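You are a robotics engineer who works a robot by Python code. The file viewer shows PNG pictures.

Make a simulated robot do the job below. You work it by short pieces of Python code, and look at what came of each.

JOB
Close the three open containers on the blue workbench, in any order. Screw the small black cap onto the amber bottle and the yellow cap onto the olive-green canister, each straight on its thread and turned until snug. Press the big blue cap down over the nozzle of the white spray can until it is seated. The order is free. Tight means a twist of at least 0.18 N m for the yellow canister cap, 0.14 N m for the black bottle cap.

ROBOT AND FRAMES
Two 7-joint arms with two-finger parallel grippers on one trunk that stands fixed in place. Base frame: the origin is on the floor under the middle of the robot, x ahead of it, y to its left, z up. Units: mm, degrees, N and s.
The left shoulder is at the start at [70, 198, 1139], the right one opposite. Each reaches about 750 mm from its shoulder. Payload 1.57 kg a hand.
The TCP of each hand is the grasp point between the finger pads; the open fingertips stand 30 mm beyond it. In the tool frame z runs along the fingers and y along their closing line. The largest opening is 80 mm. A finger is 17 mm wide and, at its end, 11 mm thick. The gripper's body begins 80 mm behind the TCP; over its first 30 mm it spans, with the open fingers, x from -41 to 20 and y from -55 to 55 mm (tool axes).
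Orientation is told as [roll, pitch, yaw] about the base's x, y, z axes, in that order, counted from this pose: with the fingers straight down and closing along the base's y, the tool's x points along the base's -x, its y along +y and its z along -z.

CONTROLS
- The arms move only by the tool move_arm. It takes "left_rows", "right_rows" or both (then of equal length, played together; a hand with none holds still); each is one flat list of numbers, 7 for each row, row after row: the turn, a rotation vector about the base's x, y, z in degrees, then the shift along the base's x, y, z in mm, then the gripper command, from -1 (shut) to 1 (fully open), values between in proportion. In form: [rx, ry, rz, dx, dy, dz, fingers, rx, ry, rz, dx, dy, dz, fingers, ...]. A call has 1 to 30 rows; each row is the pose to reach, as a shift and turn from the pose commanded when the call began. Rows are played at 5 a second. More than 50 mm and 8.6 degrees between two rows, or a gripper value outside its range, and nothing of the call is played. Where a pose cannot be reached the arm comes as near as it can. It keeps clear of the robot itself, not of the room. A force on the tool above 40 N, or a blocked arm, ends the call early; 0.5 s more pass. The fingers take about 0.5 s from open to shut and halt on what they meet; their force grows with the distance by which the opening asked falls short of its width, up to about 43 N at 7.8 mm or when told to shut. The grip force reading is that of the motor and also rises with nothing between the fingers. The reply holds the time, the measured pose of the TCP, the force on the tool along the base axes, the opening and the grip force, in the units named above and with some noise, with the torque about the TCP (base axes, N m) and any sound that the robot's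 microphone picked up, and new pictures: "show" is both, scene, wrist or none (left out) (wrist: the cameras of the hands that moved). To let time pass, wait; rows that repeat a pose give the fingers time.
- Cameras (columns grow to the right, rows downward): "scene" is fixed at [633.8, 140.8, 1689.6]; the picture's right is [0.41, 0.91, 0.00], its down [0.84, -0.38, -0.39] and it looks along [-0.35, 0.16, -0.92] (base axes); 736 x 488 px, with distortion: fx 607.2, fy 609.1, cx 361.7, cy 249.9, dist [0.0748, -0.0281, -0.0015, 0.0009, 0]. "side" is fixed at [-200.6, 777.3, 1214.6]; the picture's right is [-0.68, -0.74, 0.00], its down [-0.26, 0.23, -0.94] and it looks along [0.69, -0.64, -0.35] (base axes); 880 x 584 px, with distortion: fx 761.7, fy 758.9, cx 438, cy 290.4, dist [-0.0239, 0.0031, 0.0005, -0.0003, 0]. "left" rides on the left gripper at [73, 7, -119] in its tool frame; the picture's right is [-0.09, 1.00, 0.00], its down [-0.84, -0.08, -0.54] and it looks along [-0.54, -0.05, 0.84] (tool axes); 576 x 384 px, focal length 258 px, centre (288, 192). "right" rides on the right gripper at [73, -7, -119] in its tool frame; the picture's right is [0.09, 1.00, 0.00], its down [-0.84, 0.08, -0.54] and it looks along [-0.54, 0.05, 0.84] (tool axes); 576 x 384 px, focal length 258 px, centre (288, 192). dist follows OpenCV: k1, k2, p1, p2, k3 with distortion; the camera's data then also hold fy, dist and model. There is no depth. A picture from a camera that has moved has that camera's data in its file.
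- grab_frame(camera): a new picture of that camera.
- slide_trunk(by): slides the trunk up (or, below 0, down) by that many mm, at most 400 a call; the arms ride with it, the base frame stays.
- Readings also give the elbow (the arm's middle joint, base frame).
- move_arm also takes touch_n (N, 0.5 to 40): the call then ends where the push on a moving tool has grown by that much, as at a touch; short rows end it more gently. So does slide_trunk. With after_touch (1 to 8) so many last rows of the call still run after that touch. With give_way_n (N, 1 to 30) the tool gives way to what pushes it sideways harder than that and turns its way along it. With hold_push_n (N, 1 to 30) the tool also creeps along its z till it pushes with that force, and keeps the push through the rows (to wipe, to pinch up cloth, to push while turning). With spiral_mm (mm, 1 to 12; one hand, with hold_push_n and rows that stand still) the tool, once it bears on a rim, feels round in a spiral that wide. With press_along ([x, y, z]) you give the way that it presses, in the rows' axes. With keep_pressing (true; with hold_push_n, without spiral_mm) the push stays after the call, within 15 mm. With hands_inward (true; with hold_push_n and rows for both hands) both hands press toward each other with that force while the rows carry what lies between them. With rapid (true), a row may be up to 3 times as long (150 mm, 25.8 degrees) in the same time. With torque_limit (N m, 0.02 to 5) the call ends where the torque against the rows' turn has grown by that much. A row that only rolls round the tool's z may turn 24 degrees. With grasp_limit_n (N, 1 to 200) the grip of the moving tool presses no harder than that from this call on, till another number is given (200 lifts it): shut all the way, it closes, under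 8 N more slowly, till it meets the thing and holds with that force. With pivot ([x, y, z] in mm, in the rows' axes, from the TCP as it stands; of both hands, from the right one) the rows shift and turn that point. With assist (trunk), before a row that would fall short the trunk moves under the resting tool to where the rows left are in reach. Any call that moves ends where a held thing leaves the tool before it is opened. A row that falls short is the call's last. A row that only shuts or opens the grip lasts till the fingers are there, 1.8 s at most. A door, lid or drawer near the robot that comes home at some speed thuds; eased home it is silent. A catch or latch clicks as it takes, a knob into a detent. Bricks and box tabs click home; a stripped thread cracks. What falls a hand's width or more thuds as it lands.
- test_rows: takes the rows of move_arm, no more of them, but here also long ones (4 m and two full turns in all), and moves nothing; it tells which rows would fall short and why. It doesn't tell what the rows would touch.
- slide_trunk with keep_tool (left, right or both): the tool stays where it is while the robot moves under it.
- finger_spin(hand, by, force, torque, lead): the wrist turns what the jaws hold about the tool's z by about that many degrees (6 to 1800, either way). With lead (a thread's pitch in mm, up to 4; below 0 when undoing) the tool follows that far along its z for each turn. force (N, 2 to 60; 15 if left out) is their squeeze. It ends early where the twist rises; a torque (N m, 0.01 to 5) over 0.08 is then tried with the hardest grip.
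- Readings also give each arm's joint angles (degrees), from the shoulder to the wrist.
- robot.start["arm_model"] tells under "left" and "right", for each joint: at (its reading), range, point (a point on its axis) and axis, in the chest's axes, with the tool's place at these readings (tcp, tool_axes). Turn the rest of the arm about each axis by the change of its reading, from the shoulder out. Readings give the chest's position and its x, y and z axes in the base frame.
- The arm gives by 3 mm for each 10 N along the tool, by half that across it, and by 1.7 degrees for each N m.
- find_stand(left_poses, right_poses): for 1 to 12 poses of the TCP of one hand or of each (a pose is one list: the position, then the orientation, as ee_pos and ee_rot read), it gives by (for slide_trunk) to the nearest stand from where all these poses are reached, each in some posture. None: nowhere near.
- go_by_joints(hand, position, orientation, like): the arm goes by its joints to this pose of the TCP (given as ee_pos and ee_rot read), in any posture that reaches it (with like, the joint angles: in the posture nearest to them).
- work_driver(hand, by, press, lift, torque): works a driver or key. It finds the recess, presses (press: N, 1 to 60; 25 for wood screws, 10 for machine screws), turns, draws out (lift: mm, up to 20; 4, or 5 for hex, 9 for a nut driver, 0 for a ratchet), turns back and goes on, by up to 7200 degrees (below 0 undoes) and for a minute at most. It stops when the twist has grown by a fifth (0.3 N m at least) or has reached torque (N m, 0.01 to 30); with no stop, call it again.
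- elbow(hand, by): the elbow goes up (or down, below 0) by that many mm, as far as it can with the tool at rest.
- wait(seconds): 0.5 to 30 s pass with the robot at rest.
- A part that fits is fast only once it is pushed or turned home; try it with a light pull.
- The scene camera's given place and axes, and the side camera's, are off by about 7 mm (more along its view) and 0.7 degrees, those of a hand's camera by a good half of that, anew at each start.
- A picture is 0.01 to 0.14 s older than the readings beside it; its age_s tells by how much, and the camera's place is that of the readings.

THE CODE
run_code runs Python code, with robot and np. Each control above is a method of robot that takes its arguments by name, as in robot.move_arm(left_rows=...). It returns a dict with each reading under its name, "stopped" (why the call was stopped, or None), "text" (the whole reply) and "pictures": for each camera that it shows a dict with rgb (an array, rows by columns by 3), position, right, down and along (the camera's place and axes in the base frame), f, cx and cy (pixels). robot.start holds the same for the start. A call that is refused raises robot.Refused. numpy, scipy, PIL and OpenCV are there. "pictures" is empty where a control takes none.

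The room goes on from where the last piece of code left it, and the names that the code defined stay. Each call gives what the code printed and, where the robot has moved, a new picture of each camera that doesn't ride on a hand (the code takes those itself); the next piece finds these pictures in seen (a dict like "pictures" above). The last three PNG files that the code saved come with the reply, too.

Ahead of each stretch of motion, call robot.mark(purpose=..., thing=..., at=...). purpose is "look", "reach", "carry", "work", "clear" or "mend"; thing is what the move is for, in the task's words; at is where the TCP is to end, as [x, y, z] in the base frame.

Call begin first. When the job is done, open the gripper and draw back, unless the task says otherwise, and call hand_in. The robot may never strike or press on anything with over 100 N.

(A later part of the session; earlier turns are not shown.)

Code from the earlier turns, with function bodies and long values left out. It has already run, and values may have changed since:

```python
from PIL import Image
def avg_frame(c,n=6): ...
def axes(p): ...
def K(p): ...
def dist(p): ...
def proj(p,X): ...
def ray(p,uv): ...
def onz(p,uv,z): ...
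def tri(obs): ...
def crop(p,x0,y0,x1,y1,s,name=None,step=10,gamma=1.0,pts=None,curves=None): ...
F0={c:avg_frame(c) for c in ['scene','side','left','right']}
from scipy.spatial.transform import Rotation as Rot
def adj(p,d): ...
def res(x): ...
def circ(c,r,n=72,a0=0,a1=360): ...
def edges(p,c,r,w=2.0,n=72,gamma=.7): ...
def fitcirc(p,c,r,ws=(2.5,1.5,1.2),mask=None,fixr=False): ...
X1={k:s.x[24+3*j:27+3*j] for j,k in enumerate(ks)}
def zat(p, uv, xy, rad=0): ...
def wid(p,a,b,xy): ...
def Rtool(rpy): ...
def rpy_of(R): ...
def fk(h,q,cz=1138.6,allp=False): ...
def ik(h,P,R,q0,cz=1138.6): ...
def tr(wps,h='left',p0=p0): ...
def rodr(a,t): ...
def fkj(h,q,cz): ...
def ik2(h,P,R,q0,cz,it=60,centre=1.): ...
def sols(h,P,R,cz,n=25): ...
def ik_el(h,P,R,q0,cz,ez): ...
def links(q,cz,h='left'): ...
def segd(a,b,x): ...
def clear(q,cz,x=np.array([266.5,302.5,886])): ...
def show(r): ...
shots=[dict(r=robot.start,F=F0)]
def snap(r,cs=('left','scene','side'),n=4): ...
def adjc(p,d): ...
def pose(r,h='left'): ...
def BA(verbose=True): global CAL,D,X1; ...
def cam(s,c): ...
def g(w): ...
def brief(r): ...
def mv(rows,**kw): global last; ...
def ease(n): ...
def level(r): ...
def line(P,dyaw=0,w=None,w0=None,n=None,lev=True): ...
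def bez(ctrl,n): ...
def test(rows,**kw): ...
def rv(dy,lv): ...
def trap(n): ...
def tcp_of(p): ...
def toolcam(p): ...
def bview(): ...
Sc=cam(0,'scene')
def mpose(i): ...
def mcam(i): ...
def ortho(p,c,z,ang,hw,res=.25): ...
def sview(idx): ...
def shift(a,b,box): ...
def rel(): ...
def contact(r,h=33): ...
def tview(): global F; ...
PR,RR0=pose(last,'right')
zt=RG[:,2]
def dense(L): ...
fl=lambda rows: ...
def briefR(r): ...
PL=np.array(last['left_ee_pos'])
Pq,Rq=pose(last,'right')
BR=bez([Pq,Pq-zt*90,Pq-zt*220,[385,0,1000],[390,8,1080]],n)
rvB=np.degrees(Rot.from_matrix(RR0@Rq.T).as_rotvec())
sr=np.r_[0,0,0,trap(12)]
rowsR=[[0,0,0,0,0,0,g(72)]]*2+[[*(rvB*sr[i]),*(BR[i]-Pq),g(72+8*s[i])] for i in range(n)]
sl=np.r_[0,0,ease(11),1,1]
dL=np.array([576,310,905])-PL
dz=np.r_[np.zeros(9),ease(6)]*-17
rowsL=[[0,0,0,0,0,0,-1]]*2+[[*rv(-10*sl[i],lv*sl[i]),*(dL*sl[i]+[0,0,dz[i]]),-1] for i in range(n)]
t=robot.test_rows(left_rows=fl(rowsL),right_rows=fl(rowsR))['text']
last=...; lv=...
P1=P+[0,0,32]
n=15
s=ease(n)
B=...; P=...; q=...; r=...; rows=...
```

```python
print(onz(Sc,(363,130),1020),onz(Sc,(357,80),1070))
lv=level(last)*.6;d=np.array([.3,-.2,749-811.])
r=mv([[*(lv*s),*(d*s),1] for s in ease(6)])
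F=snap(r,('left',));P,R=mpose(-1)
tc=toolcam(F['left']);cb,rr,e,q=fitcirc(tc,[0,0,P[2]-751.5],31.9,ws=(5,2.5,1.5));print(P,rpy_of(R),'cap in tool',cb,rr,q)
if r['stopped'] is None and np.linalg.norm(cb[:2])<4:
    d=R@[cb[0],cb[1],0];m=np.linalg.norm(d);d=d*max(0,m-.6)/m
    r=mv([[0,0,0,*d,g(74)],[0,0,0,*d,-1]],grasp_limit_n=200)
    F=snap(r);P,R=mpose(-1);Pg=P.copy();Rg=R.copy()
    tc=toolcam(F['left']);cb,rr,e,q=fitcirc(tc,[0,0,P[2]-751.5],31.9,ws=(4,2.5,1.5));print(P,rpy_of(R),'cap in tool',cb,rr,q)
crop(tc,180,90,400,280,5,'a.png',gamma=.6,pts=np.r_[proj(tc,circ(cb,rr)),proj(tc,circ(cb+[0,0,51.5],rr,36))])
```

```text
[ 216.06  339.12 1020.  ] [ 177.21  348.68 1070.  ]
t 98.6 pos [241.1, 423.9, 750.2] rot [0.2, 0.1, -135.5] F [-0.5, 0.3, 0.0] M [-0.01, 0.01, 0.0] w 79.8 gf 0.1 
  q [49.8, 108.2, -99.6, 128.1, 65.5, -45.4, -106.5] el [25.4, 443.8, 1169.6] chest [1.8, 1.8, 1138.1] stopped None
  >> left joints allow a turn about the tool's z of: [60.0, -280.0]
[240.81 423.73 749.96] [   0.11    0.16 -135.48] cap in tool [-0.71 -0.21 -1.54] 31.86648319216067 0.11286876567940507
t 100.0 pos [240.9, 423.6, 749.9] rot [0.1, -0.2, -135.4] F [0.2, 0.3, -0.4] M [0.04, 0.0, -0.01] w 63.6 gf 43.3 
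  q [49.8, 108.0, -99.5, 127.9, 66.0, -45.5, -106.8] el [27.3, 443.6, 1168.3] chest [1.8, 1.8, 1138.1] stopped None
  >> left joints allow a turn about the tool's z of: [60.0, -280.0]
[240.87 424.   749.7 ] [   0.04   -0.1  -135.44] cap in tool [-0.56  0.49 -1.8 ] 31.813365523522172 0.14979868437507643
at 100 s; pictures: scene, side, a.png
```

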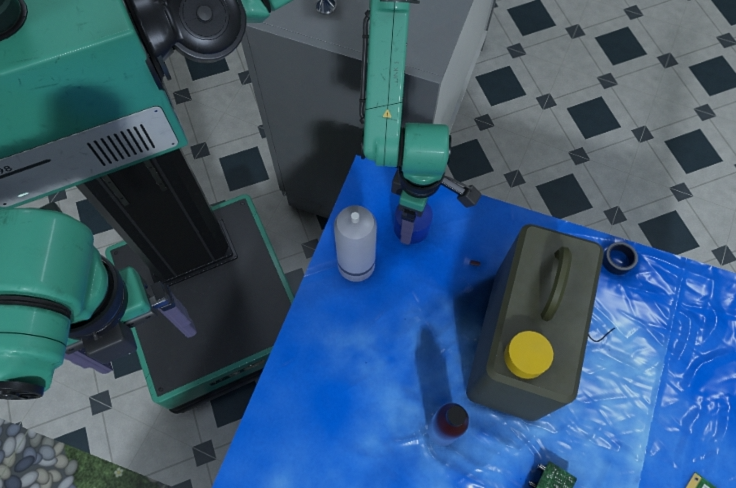

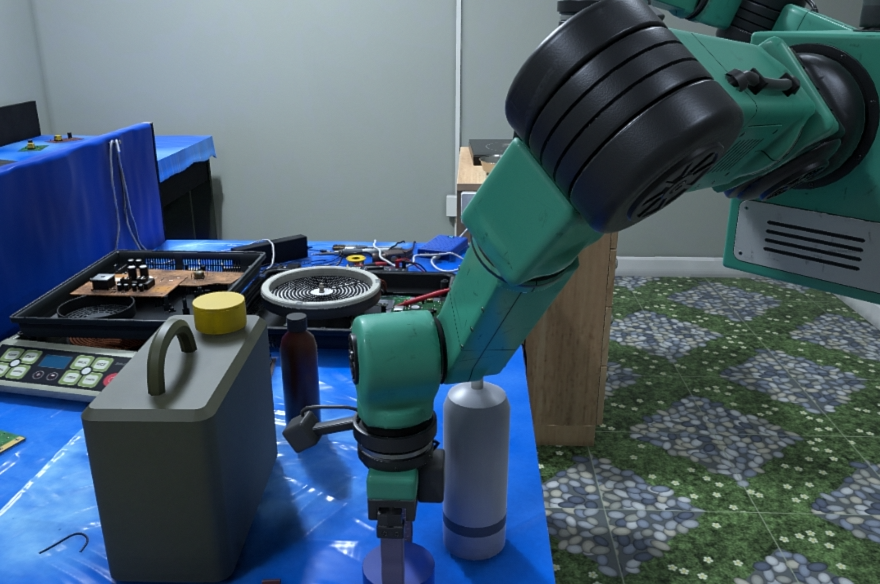

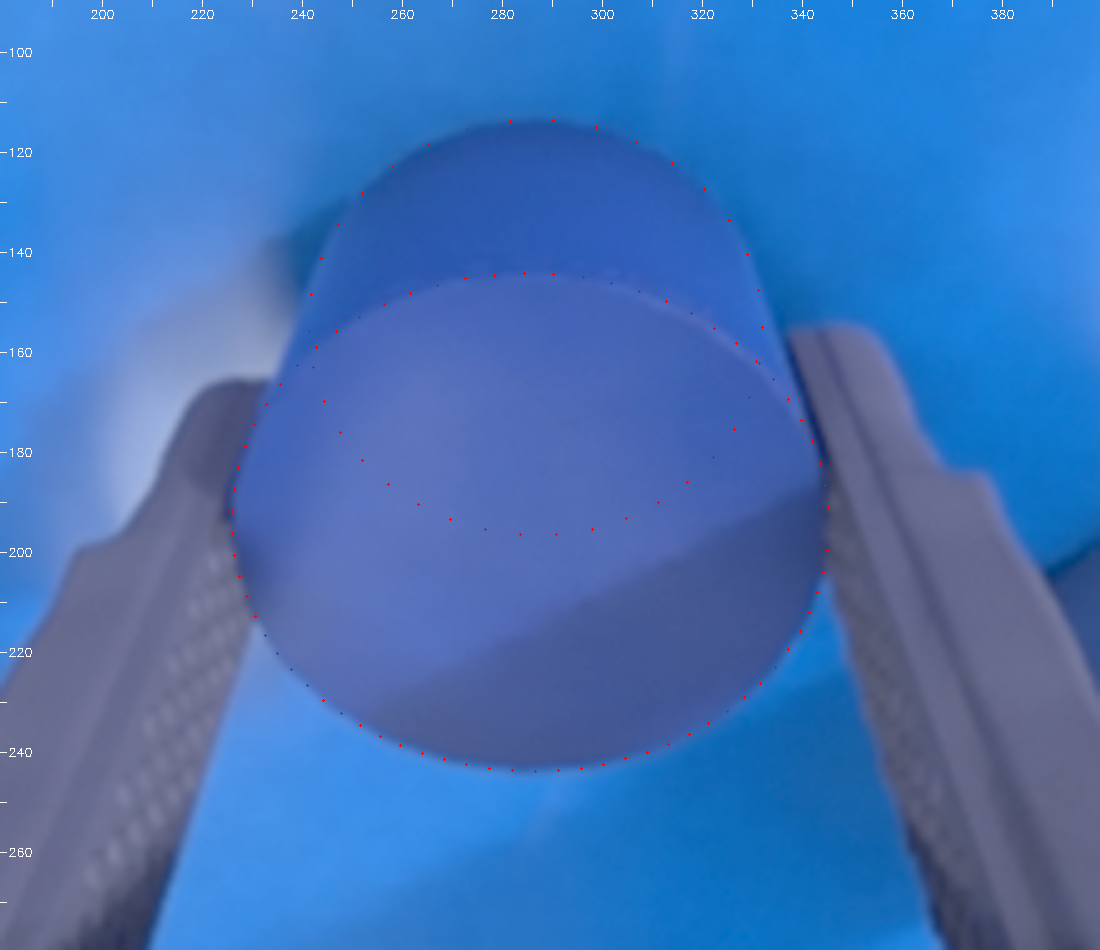

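```python
robot.mark(purpose='carry',thing='big blue cap',at=[266,303,910])
last=r=robot.slide_trunk(by=215);brief(r)
F=snap(r);P,R=mpose(-1);print(P,rpy_of(R))
p=mcam(-1)
print('ring z',zat(cam(0,'side'),(476.7,408),X1['noz'][:2],28.3),'body top',zat(cam(0,'side'),(443.3,406.3),X1['noz'][:2],0))
crop(p,300,120,576,360,4,'a.png',gamma=.8,pts=np.r_[proj(p,circ(X1['noz'],6,24)),proj(p,circ([*X1['noz'][:2],870.5],28.3,48))])
```

```text
t 103.1 pos [240.5, 423.7, 962.6] rot [0.1, -0.2, -135.4] F [0.0, 0.1, 0.3] M [0.02, 0.01, -0.01] w 63.6 gf 42.7 
  q [51.7, 108.0, -101.2, 127.7, 65.8, -45.9, -107.0] el [25.5, 441.8, 1382.7] chest [3.0, 1.3, 1353.7] stopped None
[240.24 423.81 963.49] [   0.07   -0.18 -135.39]
ring z 871.04315653044 body top 857.000913054167
at 103 s; pictures: scene, side, a.png
```

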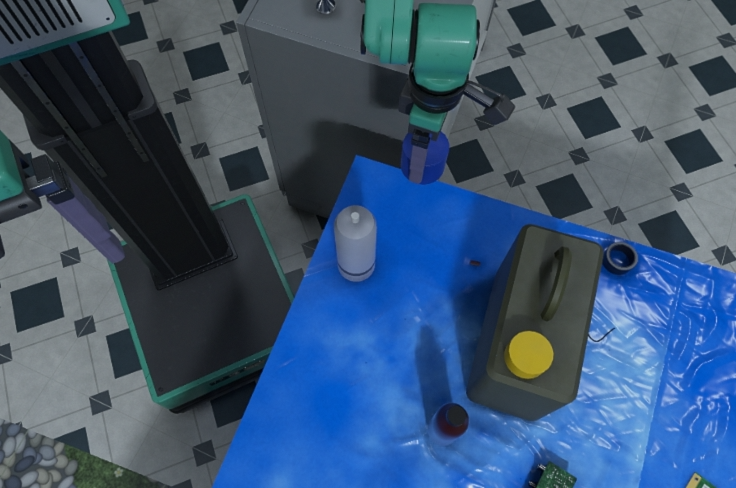

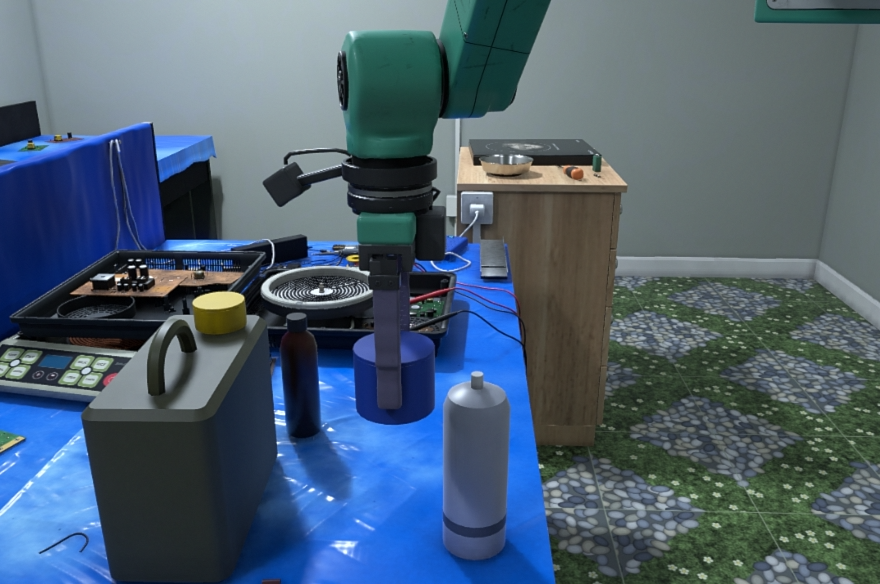

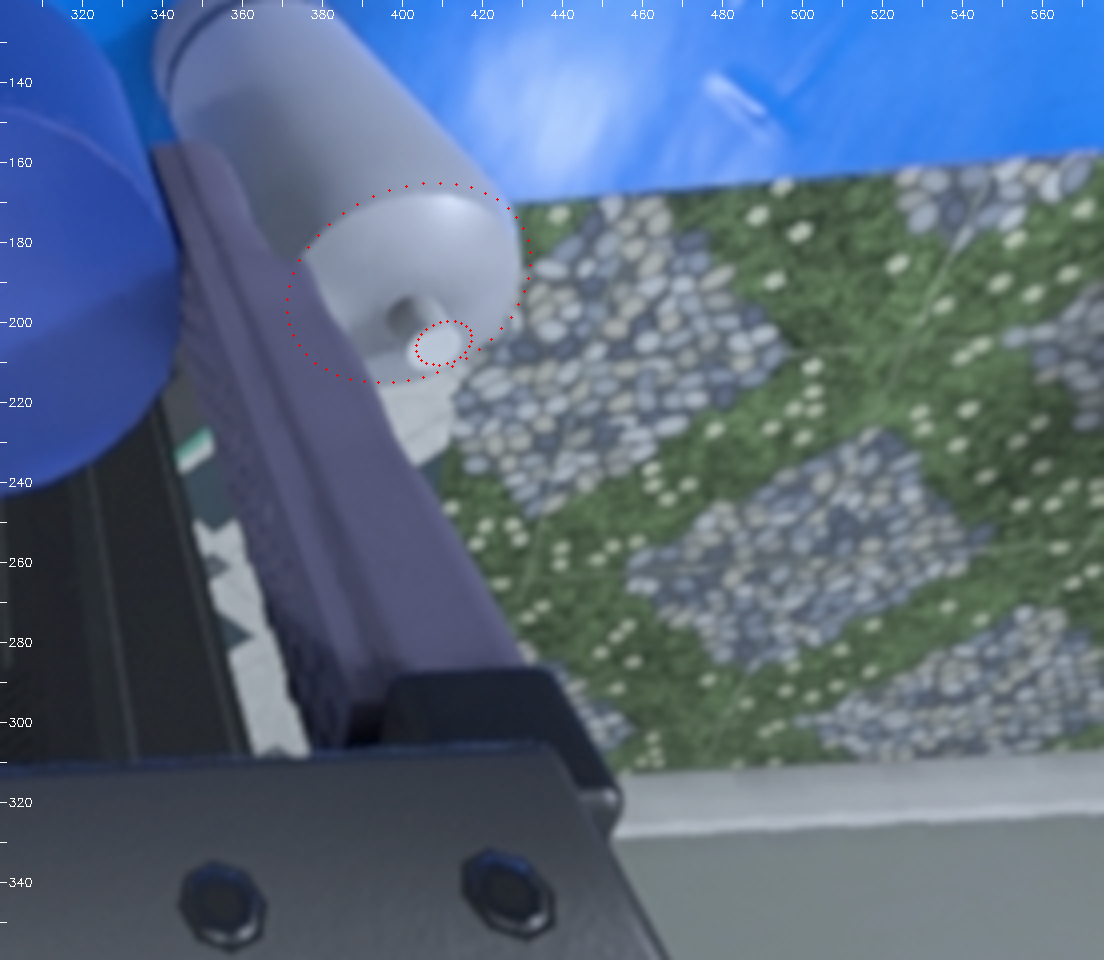

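```python
nz=onz(p,(408.2,206.1),892.9);print(nz)
T=(2*X1['noz'][:2]+nz[:2])/3-(R@[-.56,.4,0])[:2];print(T)
n=9;lv=level(last)*.5;s=ease(n)
B=bez([P,[*T,965],[*T,965],[*T,928]],n);print(np.c_[np.linalg.norm(B[:,:2]-T,axis=1),B[:,2]-49.7].round())
rows=[[*(lv*s[i]),*(B[i]-P),-1] for i in range(n)]
if test(rows+[[*lv,*(np.r_[T,895]-P),-1]]):
    r=mv(rows);F=snap(r);P,R=mpose(-1);print(P,rpy_of(R))
    def cview():
        P,R=mpose(-1);tc=toolcam(F['left']);S=cam(0,'side')
        a=crop(tc,220,70,360,210,6,gamma=.7,pts=np.vstack([proj(tc,circ([-.56,.45,P[2]-z],32.2,48)) for z in (857,700)]))
        b=crop(F['side'],405,300,545,440,6,gamma=.7,pts=proj(S,circ([*onz(S,(476.6,373.4),892.75)[:2],P[2]-49.7],31.85,48)))
        Image.fromarray(np.hstack([a,b])).save('a.png')
        crop(F['scene'],310,175,400,290,8,'b.png',gamma=.7,pts=proj(Sc,circ([*onz(Sc,(354.6,215.26),892.75)[:2],P[2]-49.7],31.85,48)))
    cview()
```

```text
[264.3  304.36 892.9 ]
[265.58 304.35]
[[117. 914.]
 [104. 914.]
 [ 84. 914.]
 [ 61. 914.]
 [ 37. 914.]
 [ 14. 910.]
 [  1. 897.]
 [  0. 883.]
 [  0. 878.]]
every row is in reach
t 105.3 pos [265.9, 305.3, 928.9] rot [0.0, -0.2, -135.4] F [0.3, 0.5, -0.4] M [-0.02, 0.01, -0.01] w 63.6 gf 43.0 
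  q [46.6, 89.2, -102.6, 132.0, 44.9, -52.4, -76.5] el [89.3, 446.4, 1331.5] chest [2.9, 0.9, 1353.7] stopped None
  >> left joints allow a turn about the tool's z of: [90.0, -240.0]
[265.23 304.65 928.52] [   0.01   -0.12 -135.43]
at 105 s; pictures: scene, side, a.png, b.png
```

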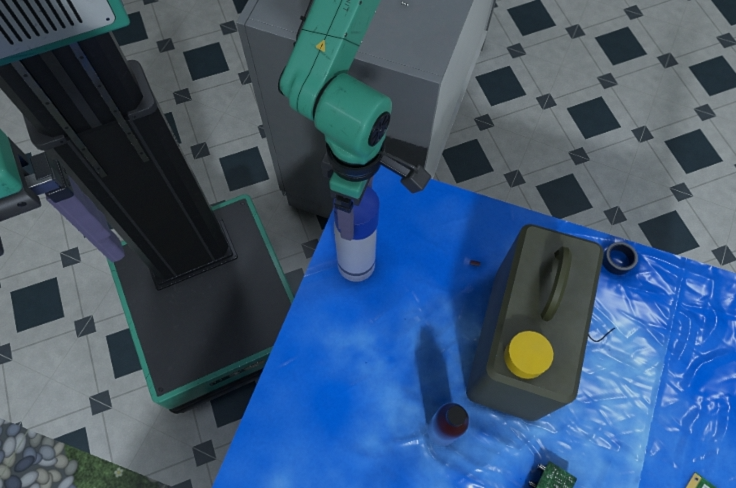

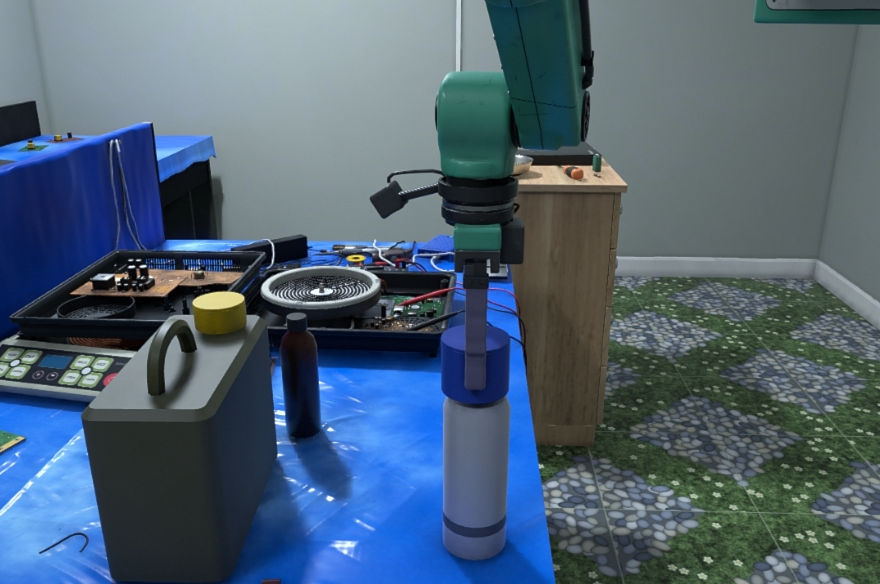

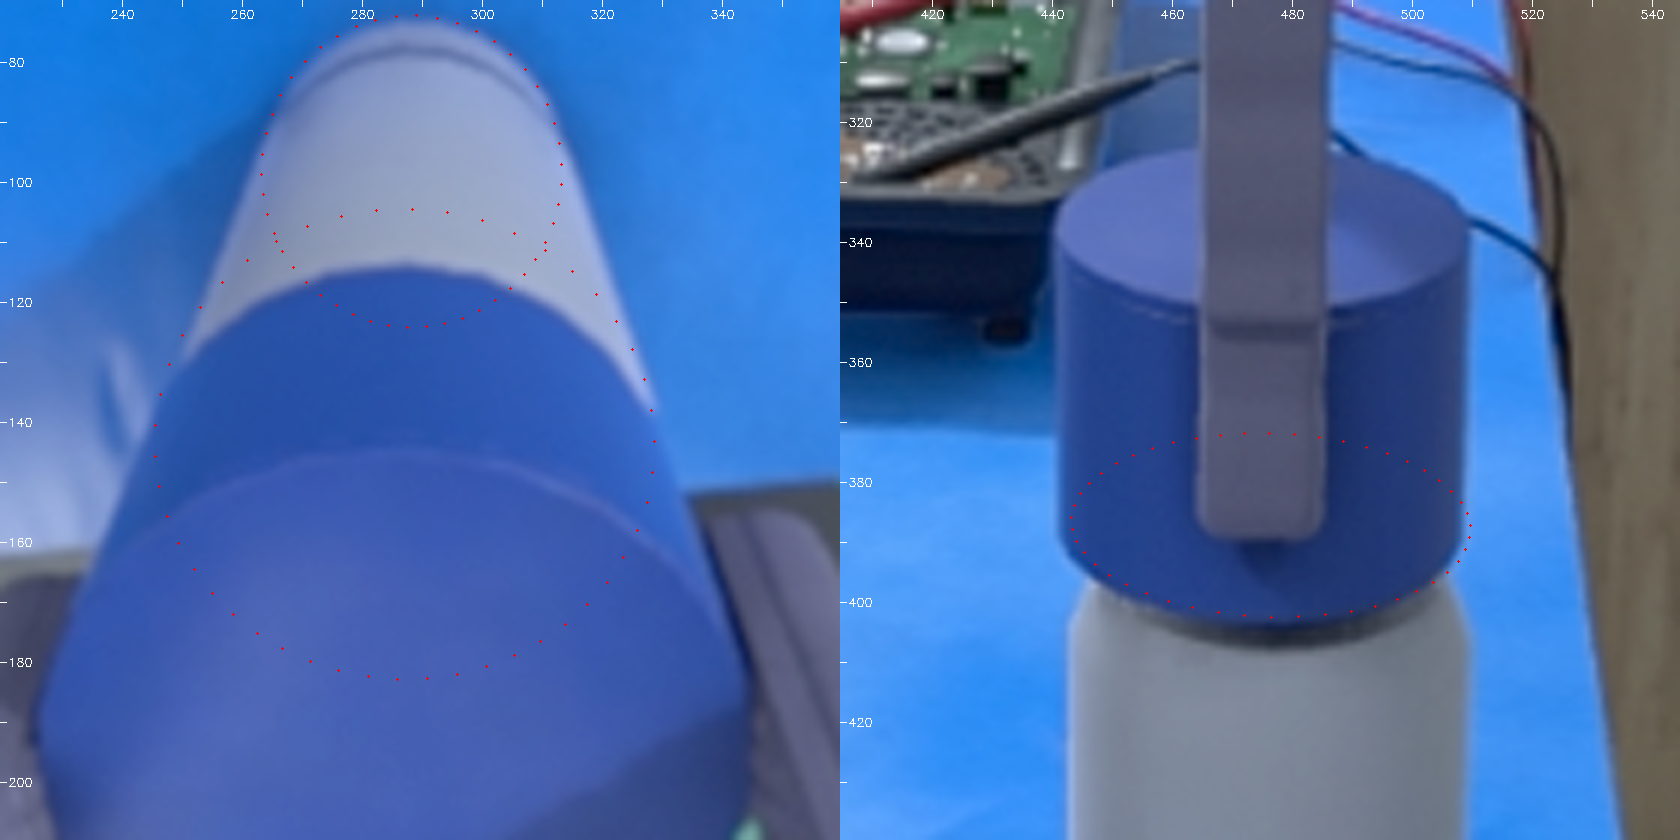

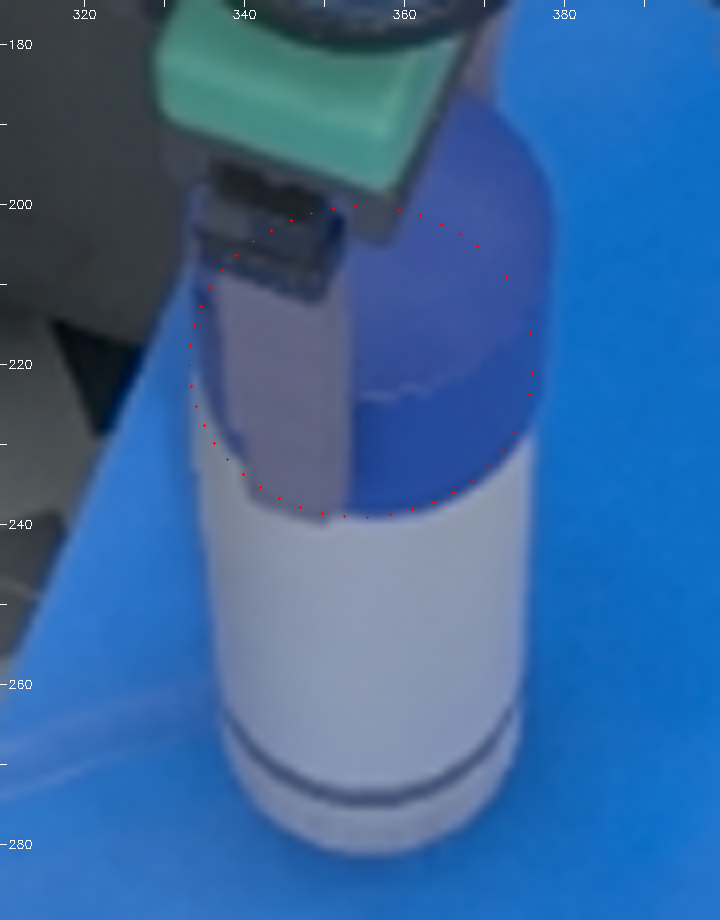

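```python
d=np.array([-.5,-1.2])
rows=[[0,0,0,*d,-z,-1] for z in np.arange(1,28,2.)]
r=mv(rows,touch_n=5)
F=snap(r);P,R=mpose(-1);print(P,rpy_of(R));cview()
```

```text
t 107.0 pos [266.9, 302.5, 922.0] rot [-0.2, 0.2, -135.4] F [-0.2, -0.2, 1.4] M [-0.05, 0.04, 0.03] w 63.6 gf 42.8 
  q [45.9, 88.0, -102.8, 131.1, 43.6, -52.2, -75.3] el [89.3, 447.2, 1325.0] chest [3.2, 1.2, 1353.6] stopped stopped in row 6 (left hand): the force on the tool changed by as much as was asked; the commanded pose now lies on the row's line, as far along as the tool got
  >> left joints allow a turn about the tool's z of: [90.0, -240.0]
  >> stopped in row 6 (left hand): the force on the tool changed by as much as was asked; the commanded pose now lies on the row's line, as far along as the tool got
[265.91 302.95 922.65] [  -0.2     0.14 -135.44]
at 107 s; pictures: scene, side, a.png, b.png
```

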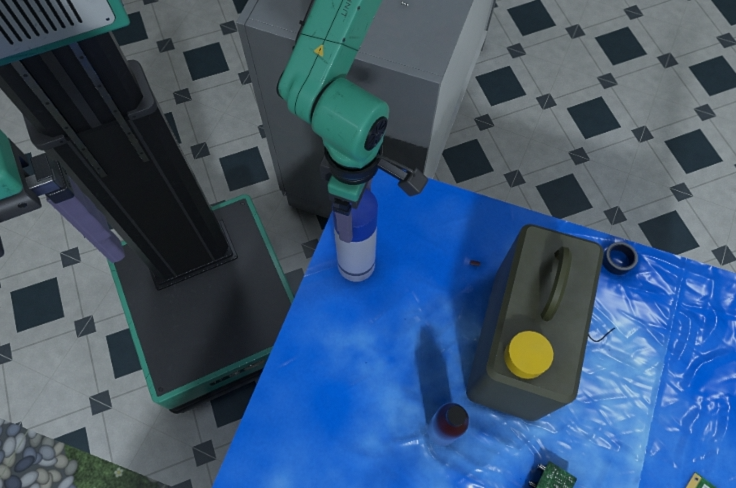

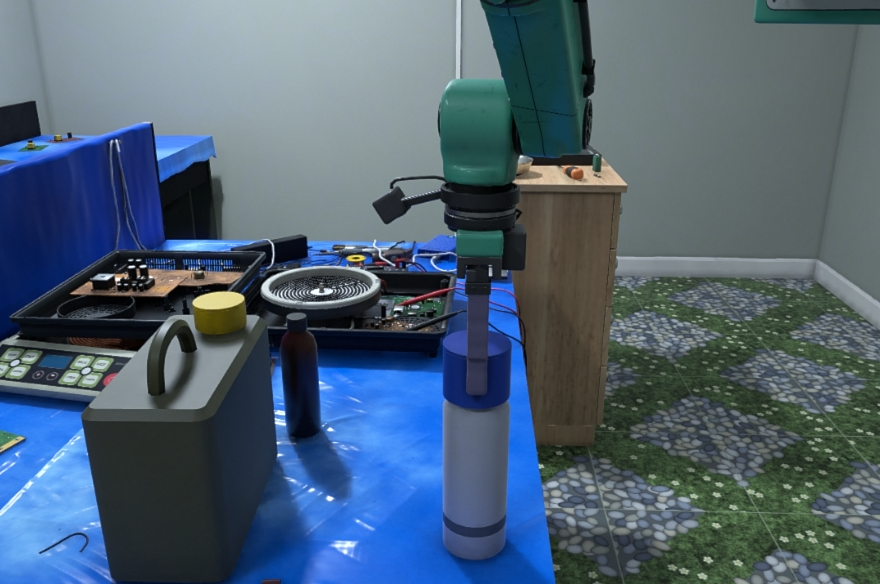

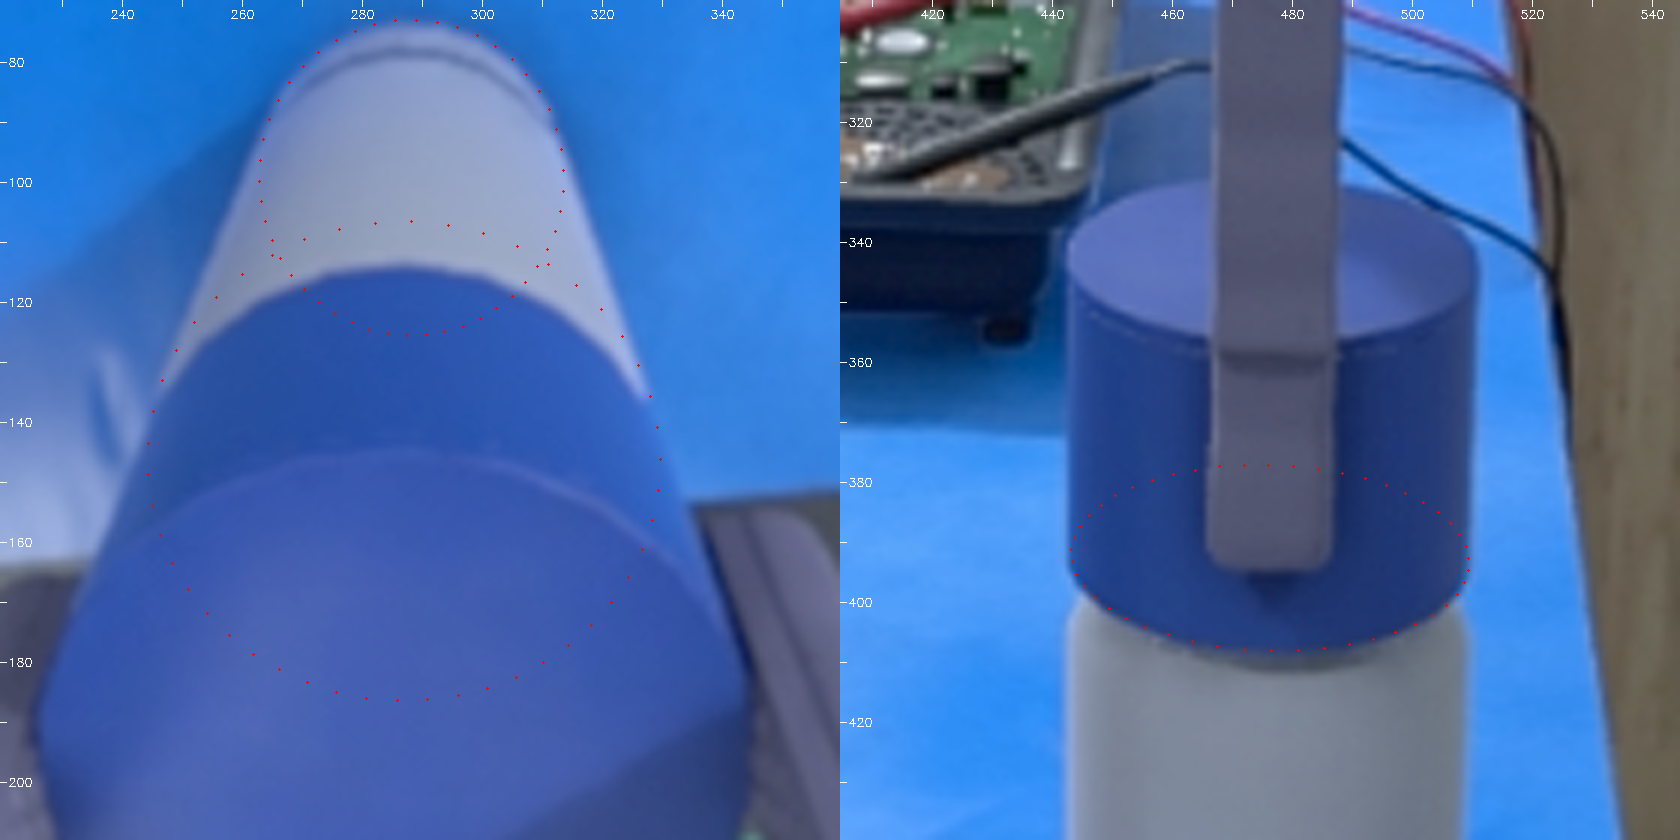

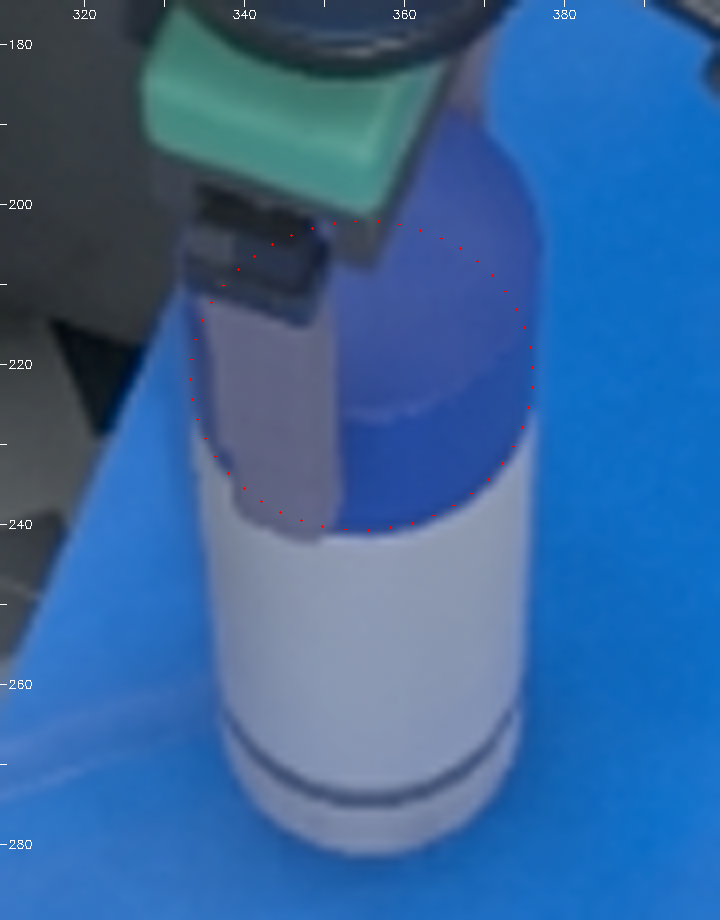

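```python
robot.mark(purpose='work',thing='big blue cap',at=[266,303,910])
r=mv([[0,0,0,0,0,0,-1]]*8,hold_push_n=25)
F=snap(r);P,R=mpose(-1);print(P,rpy_of(R),contact(r,49.7));cview()
print(fitcirc(toolcam(F['left']),[0,0,-1.8],31.9,ws=(4,2.5,1.5))[:2])
```

```text
t 108.8 pos [265.0, 302.8, 922.4] rot [-0.2, 0.3, -135.5] F [-3.7, 3.2, 25.2] M [-0.06, 0.24, -0.01] w 63.6 gf 42.7 
  q [45.8, 87.3, -102.6, 130.2, 44.1, -52.2, -75.7] el [95.0, 444.4, 1322.7] chest [-0.7, -0.6, 1354.1] stopped None
  >> left joints allow a turn about the tool's z of: [90.0, -240.0]
  >> heard: snap
[265.42 302.78 921.68] [  -0.21    0.29 -135.5 ] [-2.23 -8.69]
(array([-0.55,  0.41, -1.8 ]), np.float64(31.832926255884338))
at 109 s; pictures: scene, side, a.png, b.png
```

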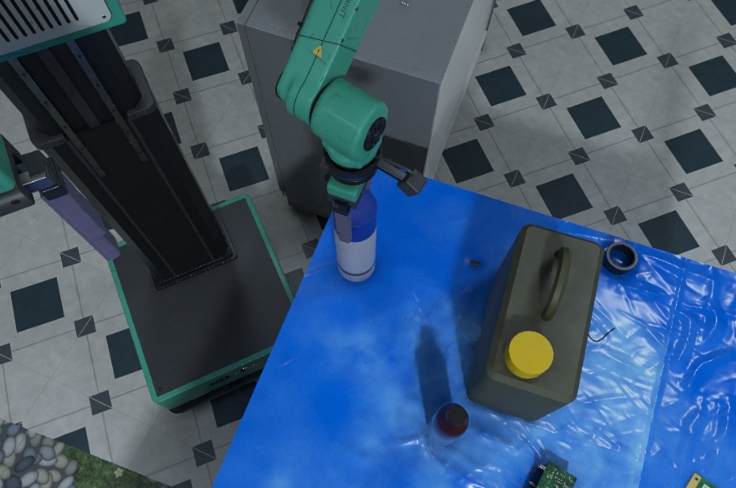

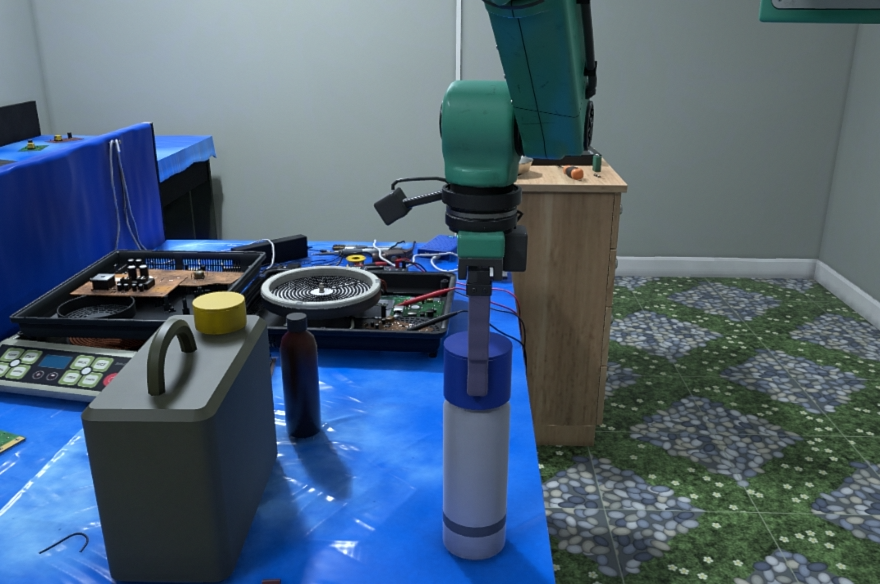

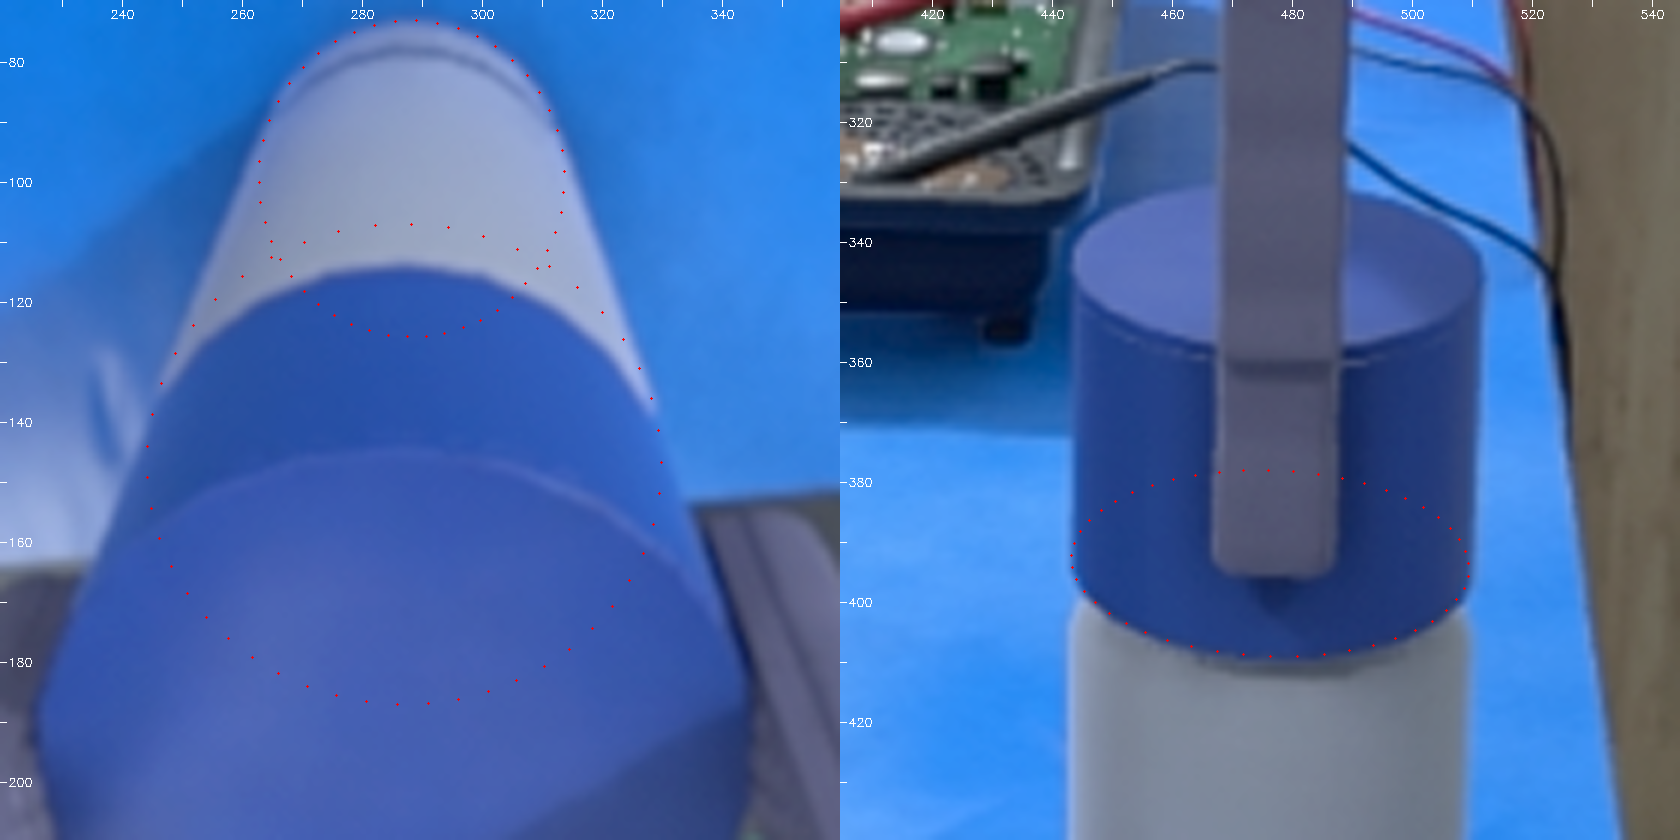

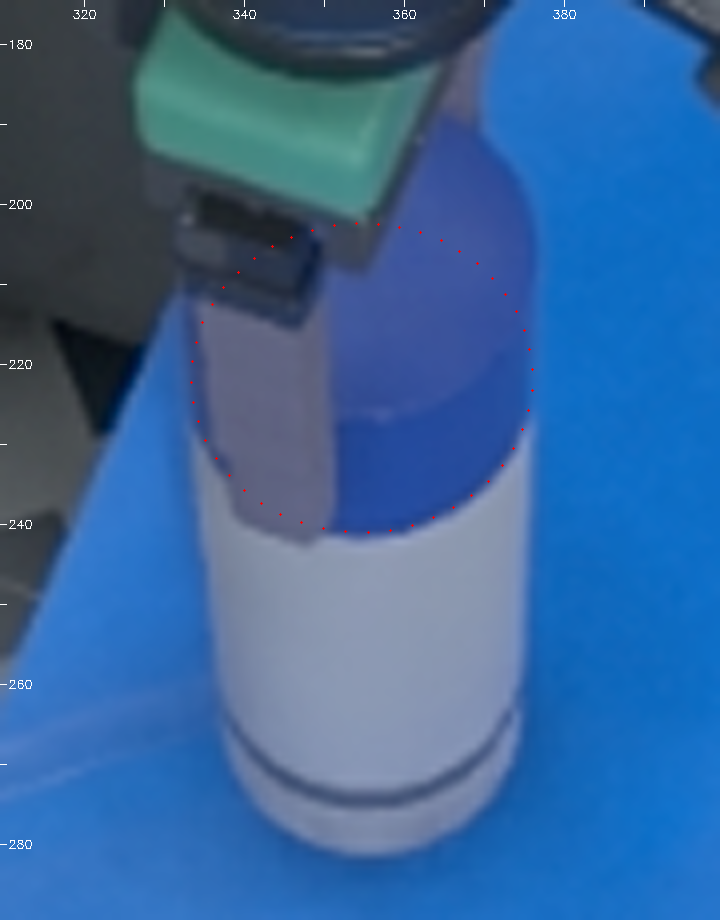

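```python
r=mv([[0,0,0,0,0,z,-1] for z in (4,9,13,16,18,18,18)])
F=snap(r);P,R=mpose(-1);print(P,rpy_of(R))
print('can band shift',shift(F0['side']['rgb'],F['side']['rgb'],(448,505,502,562)))
Image.fromarray(np.hstack([crop(f,420,310,540,575,4,gamma=.7) for f in (shots[-2]['F']['side'],F['side'])])).save('a.png')
```

```text
t 110.3 pos [266.5, 302.6, 929.3] rot [-0.1, 0.2, -135.4] F [-0.3, -0.8, -3.7] M [0.02, -0.02, 0.01] w 63.6 gf 42.9 
  q [45.9, 89.3, -101.9, 132.6, 44.2, -53.0, -75.8] el [87.6, 447.1, 1329.2] chest [2.3, 2.5, 1353.6] stopped None
  >> left joints allow a turn about the tool's z of: [90.0, -240.0]
[266.05 302.98 928.75] [  -0.15    0.19 -135.45]
can band shift [-1.29 -6.94]
at 110 s; pictures: scene, side, a.png
```

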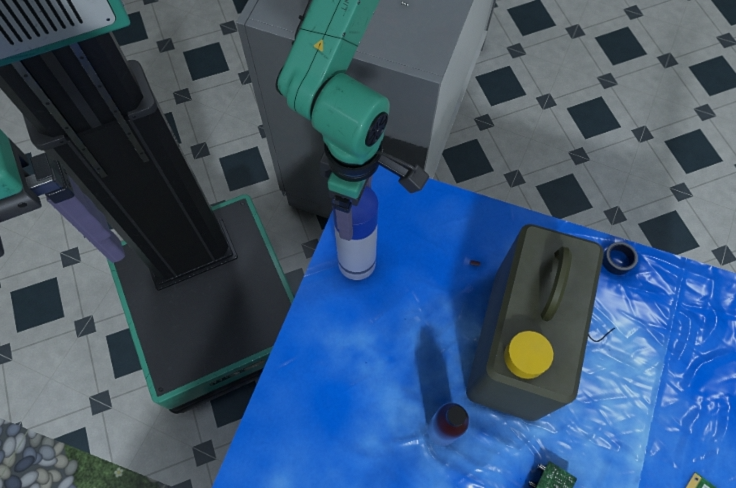

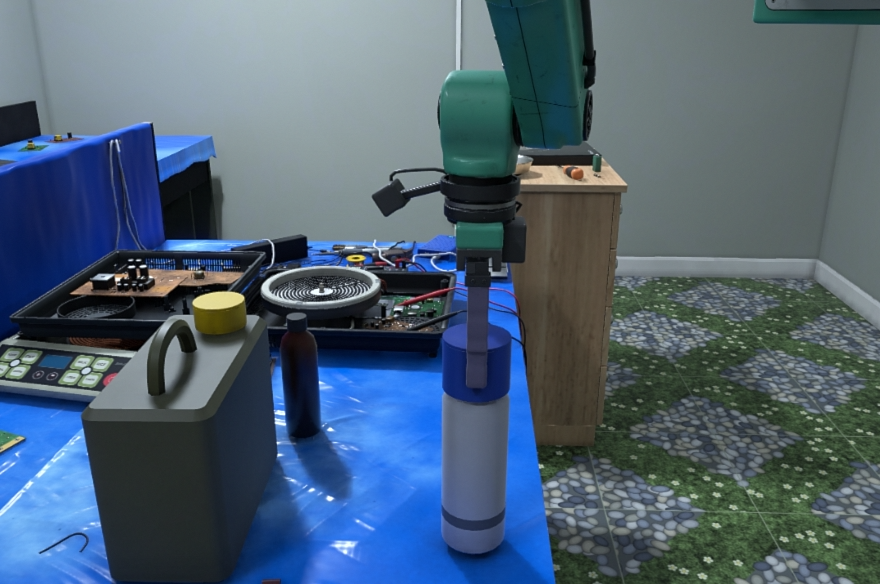

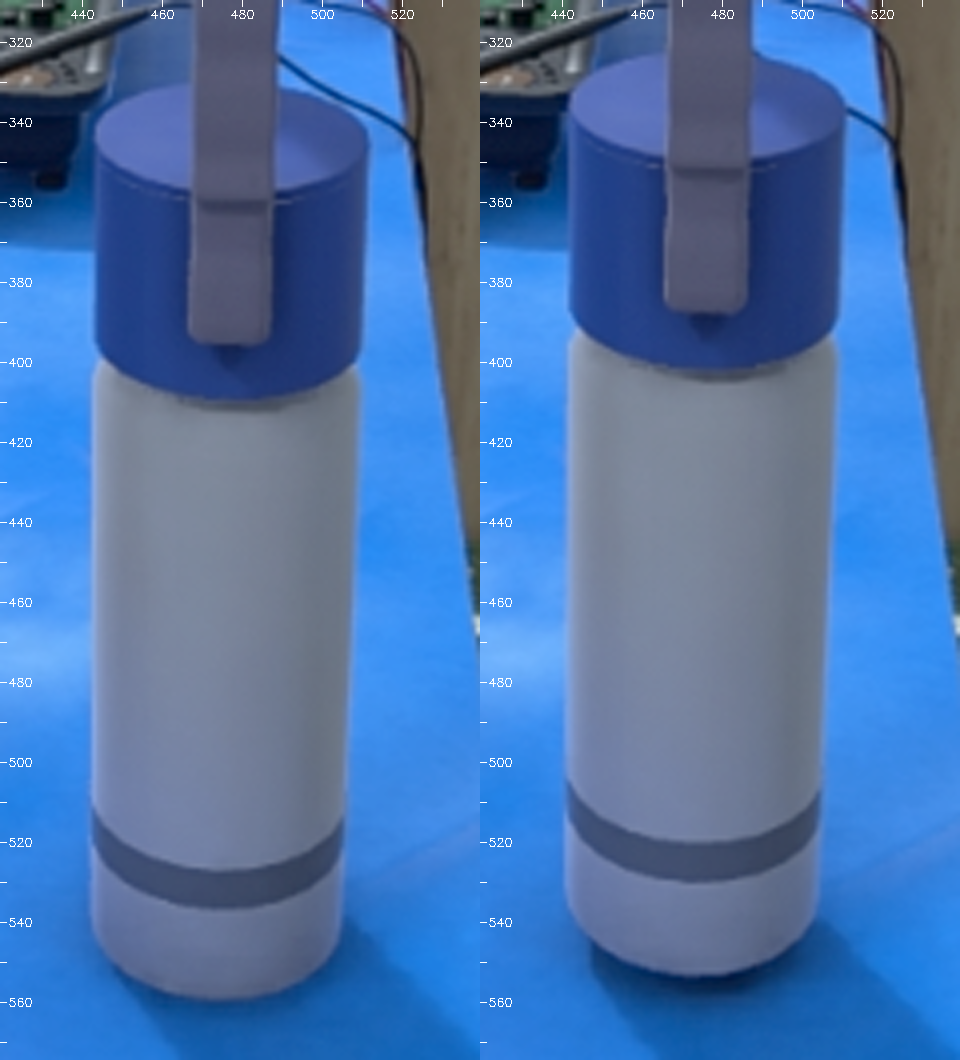

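```python
robot.mark(purpose='carry',thing='white spray can',at=[266,303,921])
r=mv([[0,0,0,0,0,-z,-1] for z in np.arange(2,15,2.)],touch_n=5)
P=np.array(last['left_ee_pos']);n=9
B=bez([P,P+[0,0,75],P+[0,0,85],[335,385,1050]],n);print((B-P).round())
rows=[[0,0,0,0,0,0,1]]*2+[[0,0,0,*(b-P),1] for b in B]
if r['stopped'] and P[2]<923.5 and test(rows):
    robot.mark(purpose='clear',thing='white spray can',at=[335,385,1050])
    r=mv(rows)
F=snap(last)
crop(F['side'],170,270,540,584,3,'a.png',gamma=.7);crop(F['scene'],290,170,640,450,3,'b.png',gamma=.7)
print('can band shift',shift(F0['side']['rgb'],F['side']['rgb'],(448,505,502,562)))
```

```text
t 112.1 pos [265.7, 305.2, 920.3] rot [-0.1, 0.2, -135.4] F [-0.2, -0.5, -4.1] M [-0.01, 0.05, 0.0] w 63.6 gf 42.9 
  q [45.1, 88.0, -102.3, 131.0, 43.2, -52.0, -75.1] el [90.4, 447.4, 1326.5] chest [2.2, 2.5, 1353.5] stopped stopped in row 6 (left hand): the force on the tool changed by as much as was asked; the commanded pose now lies on the row's line, as far along as the tool got
  >> left joints allow a turn about the tool's z of: [90.0, -240.0]
  >> stopped in row 6 (left hand): the force on the tool changed by as much as was asked; the commanded pose now lies on the row's line, as far along as the tool got
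[[  0.   0.   6.]
 [  0.   0.  24.]
 [  1.   2.  48.]
 [  8.  10.  75.]
 [ 23.  27.  96.]
 [ 40.  46. 110.]
 [ 55.  63. 120.]
 [ 65.  75. 127.]
 [ 69.  80. 130.]]
every row is in reach
t 115.6 pos [334.6, 382.3, 1049.5] rot [0.1, 0.1, -135.5] F [0.2, -1.1, 0.0] M [0.02, -0.03, -0.01] w 79.8 gf 0.0 
  q [58.5, 99.3, -81.1, 128.9, 79.1, -69.6, -103.4] el [62.3, 447.9, 1362.6] chest [1.9, 2.2, 1353.6] stopped None
  >> left joints allow a turn about the tool's z of: [60.0, -270.0]
can band shift [-1.24  0.19]
at 116 s; pictures: scene, side, a.png, b.png
```

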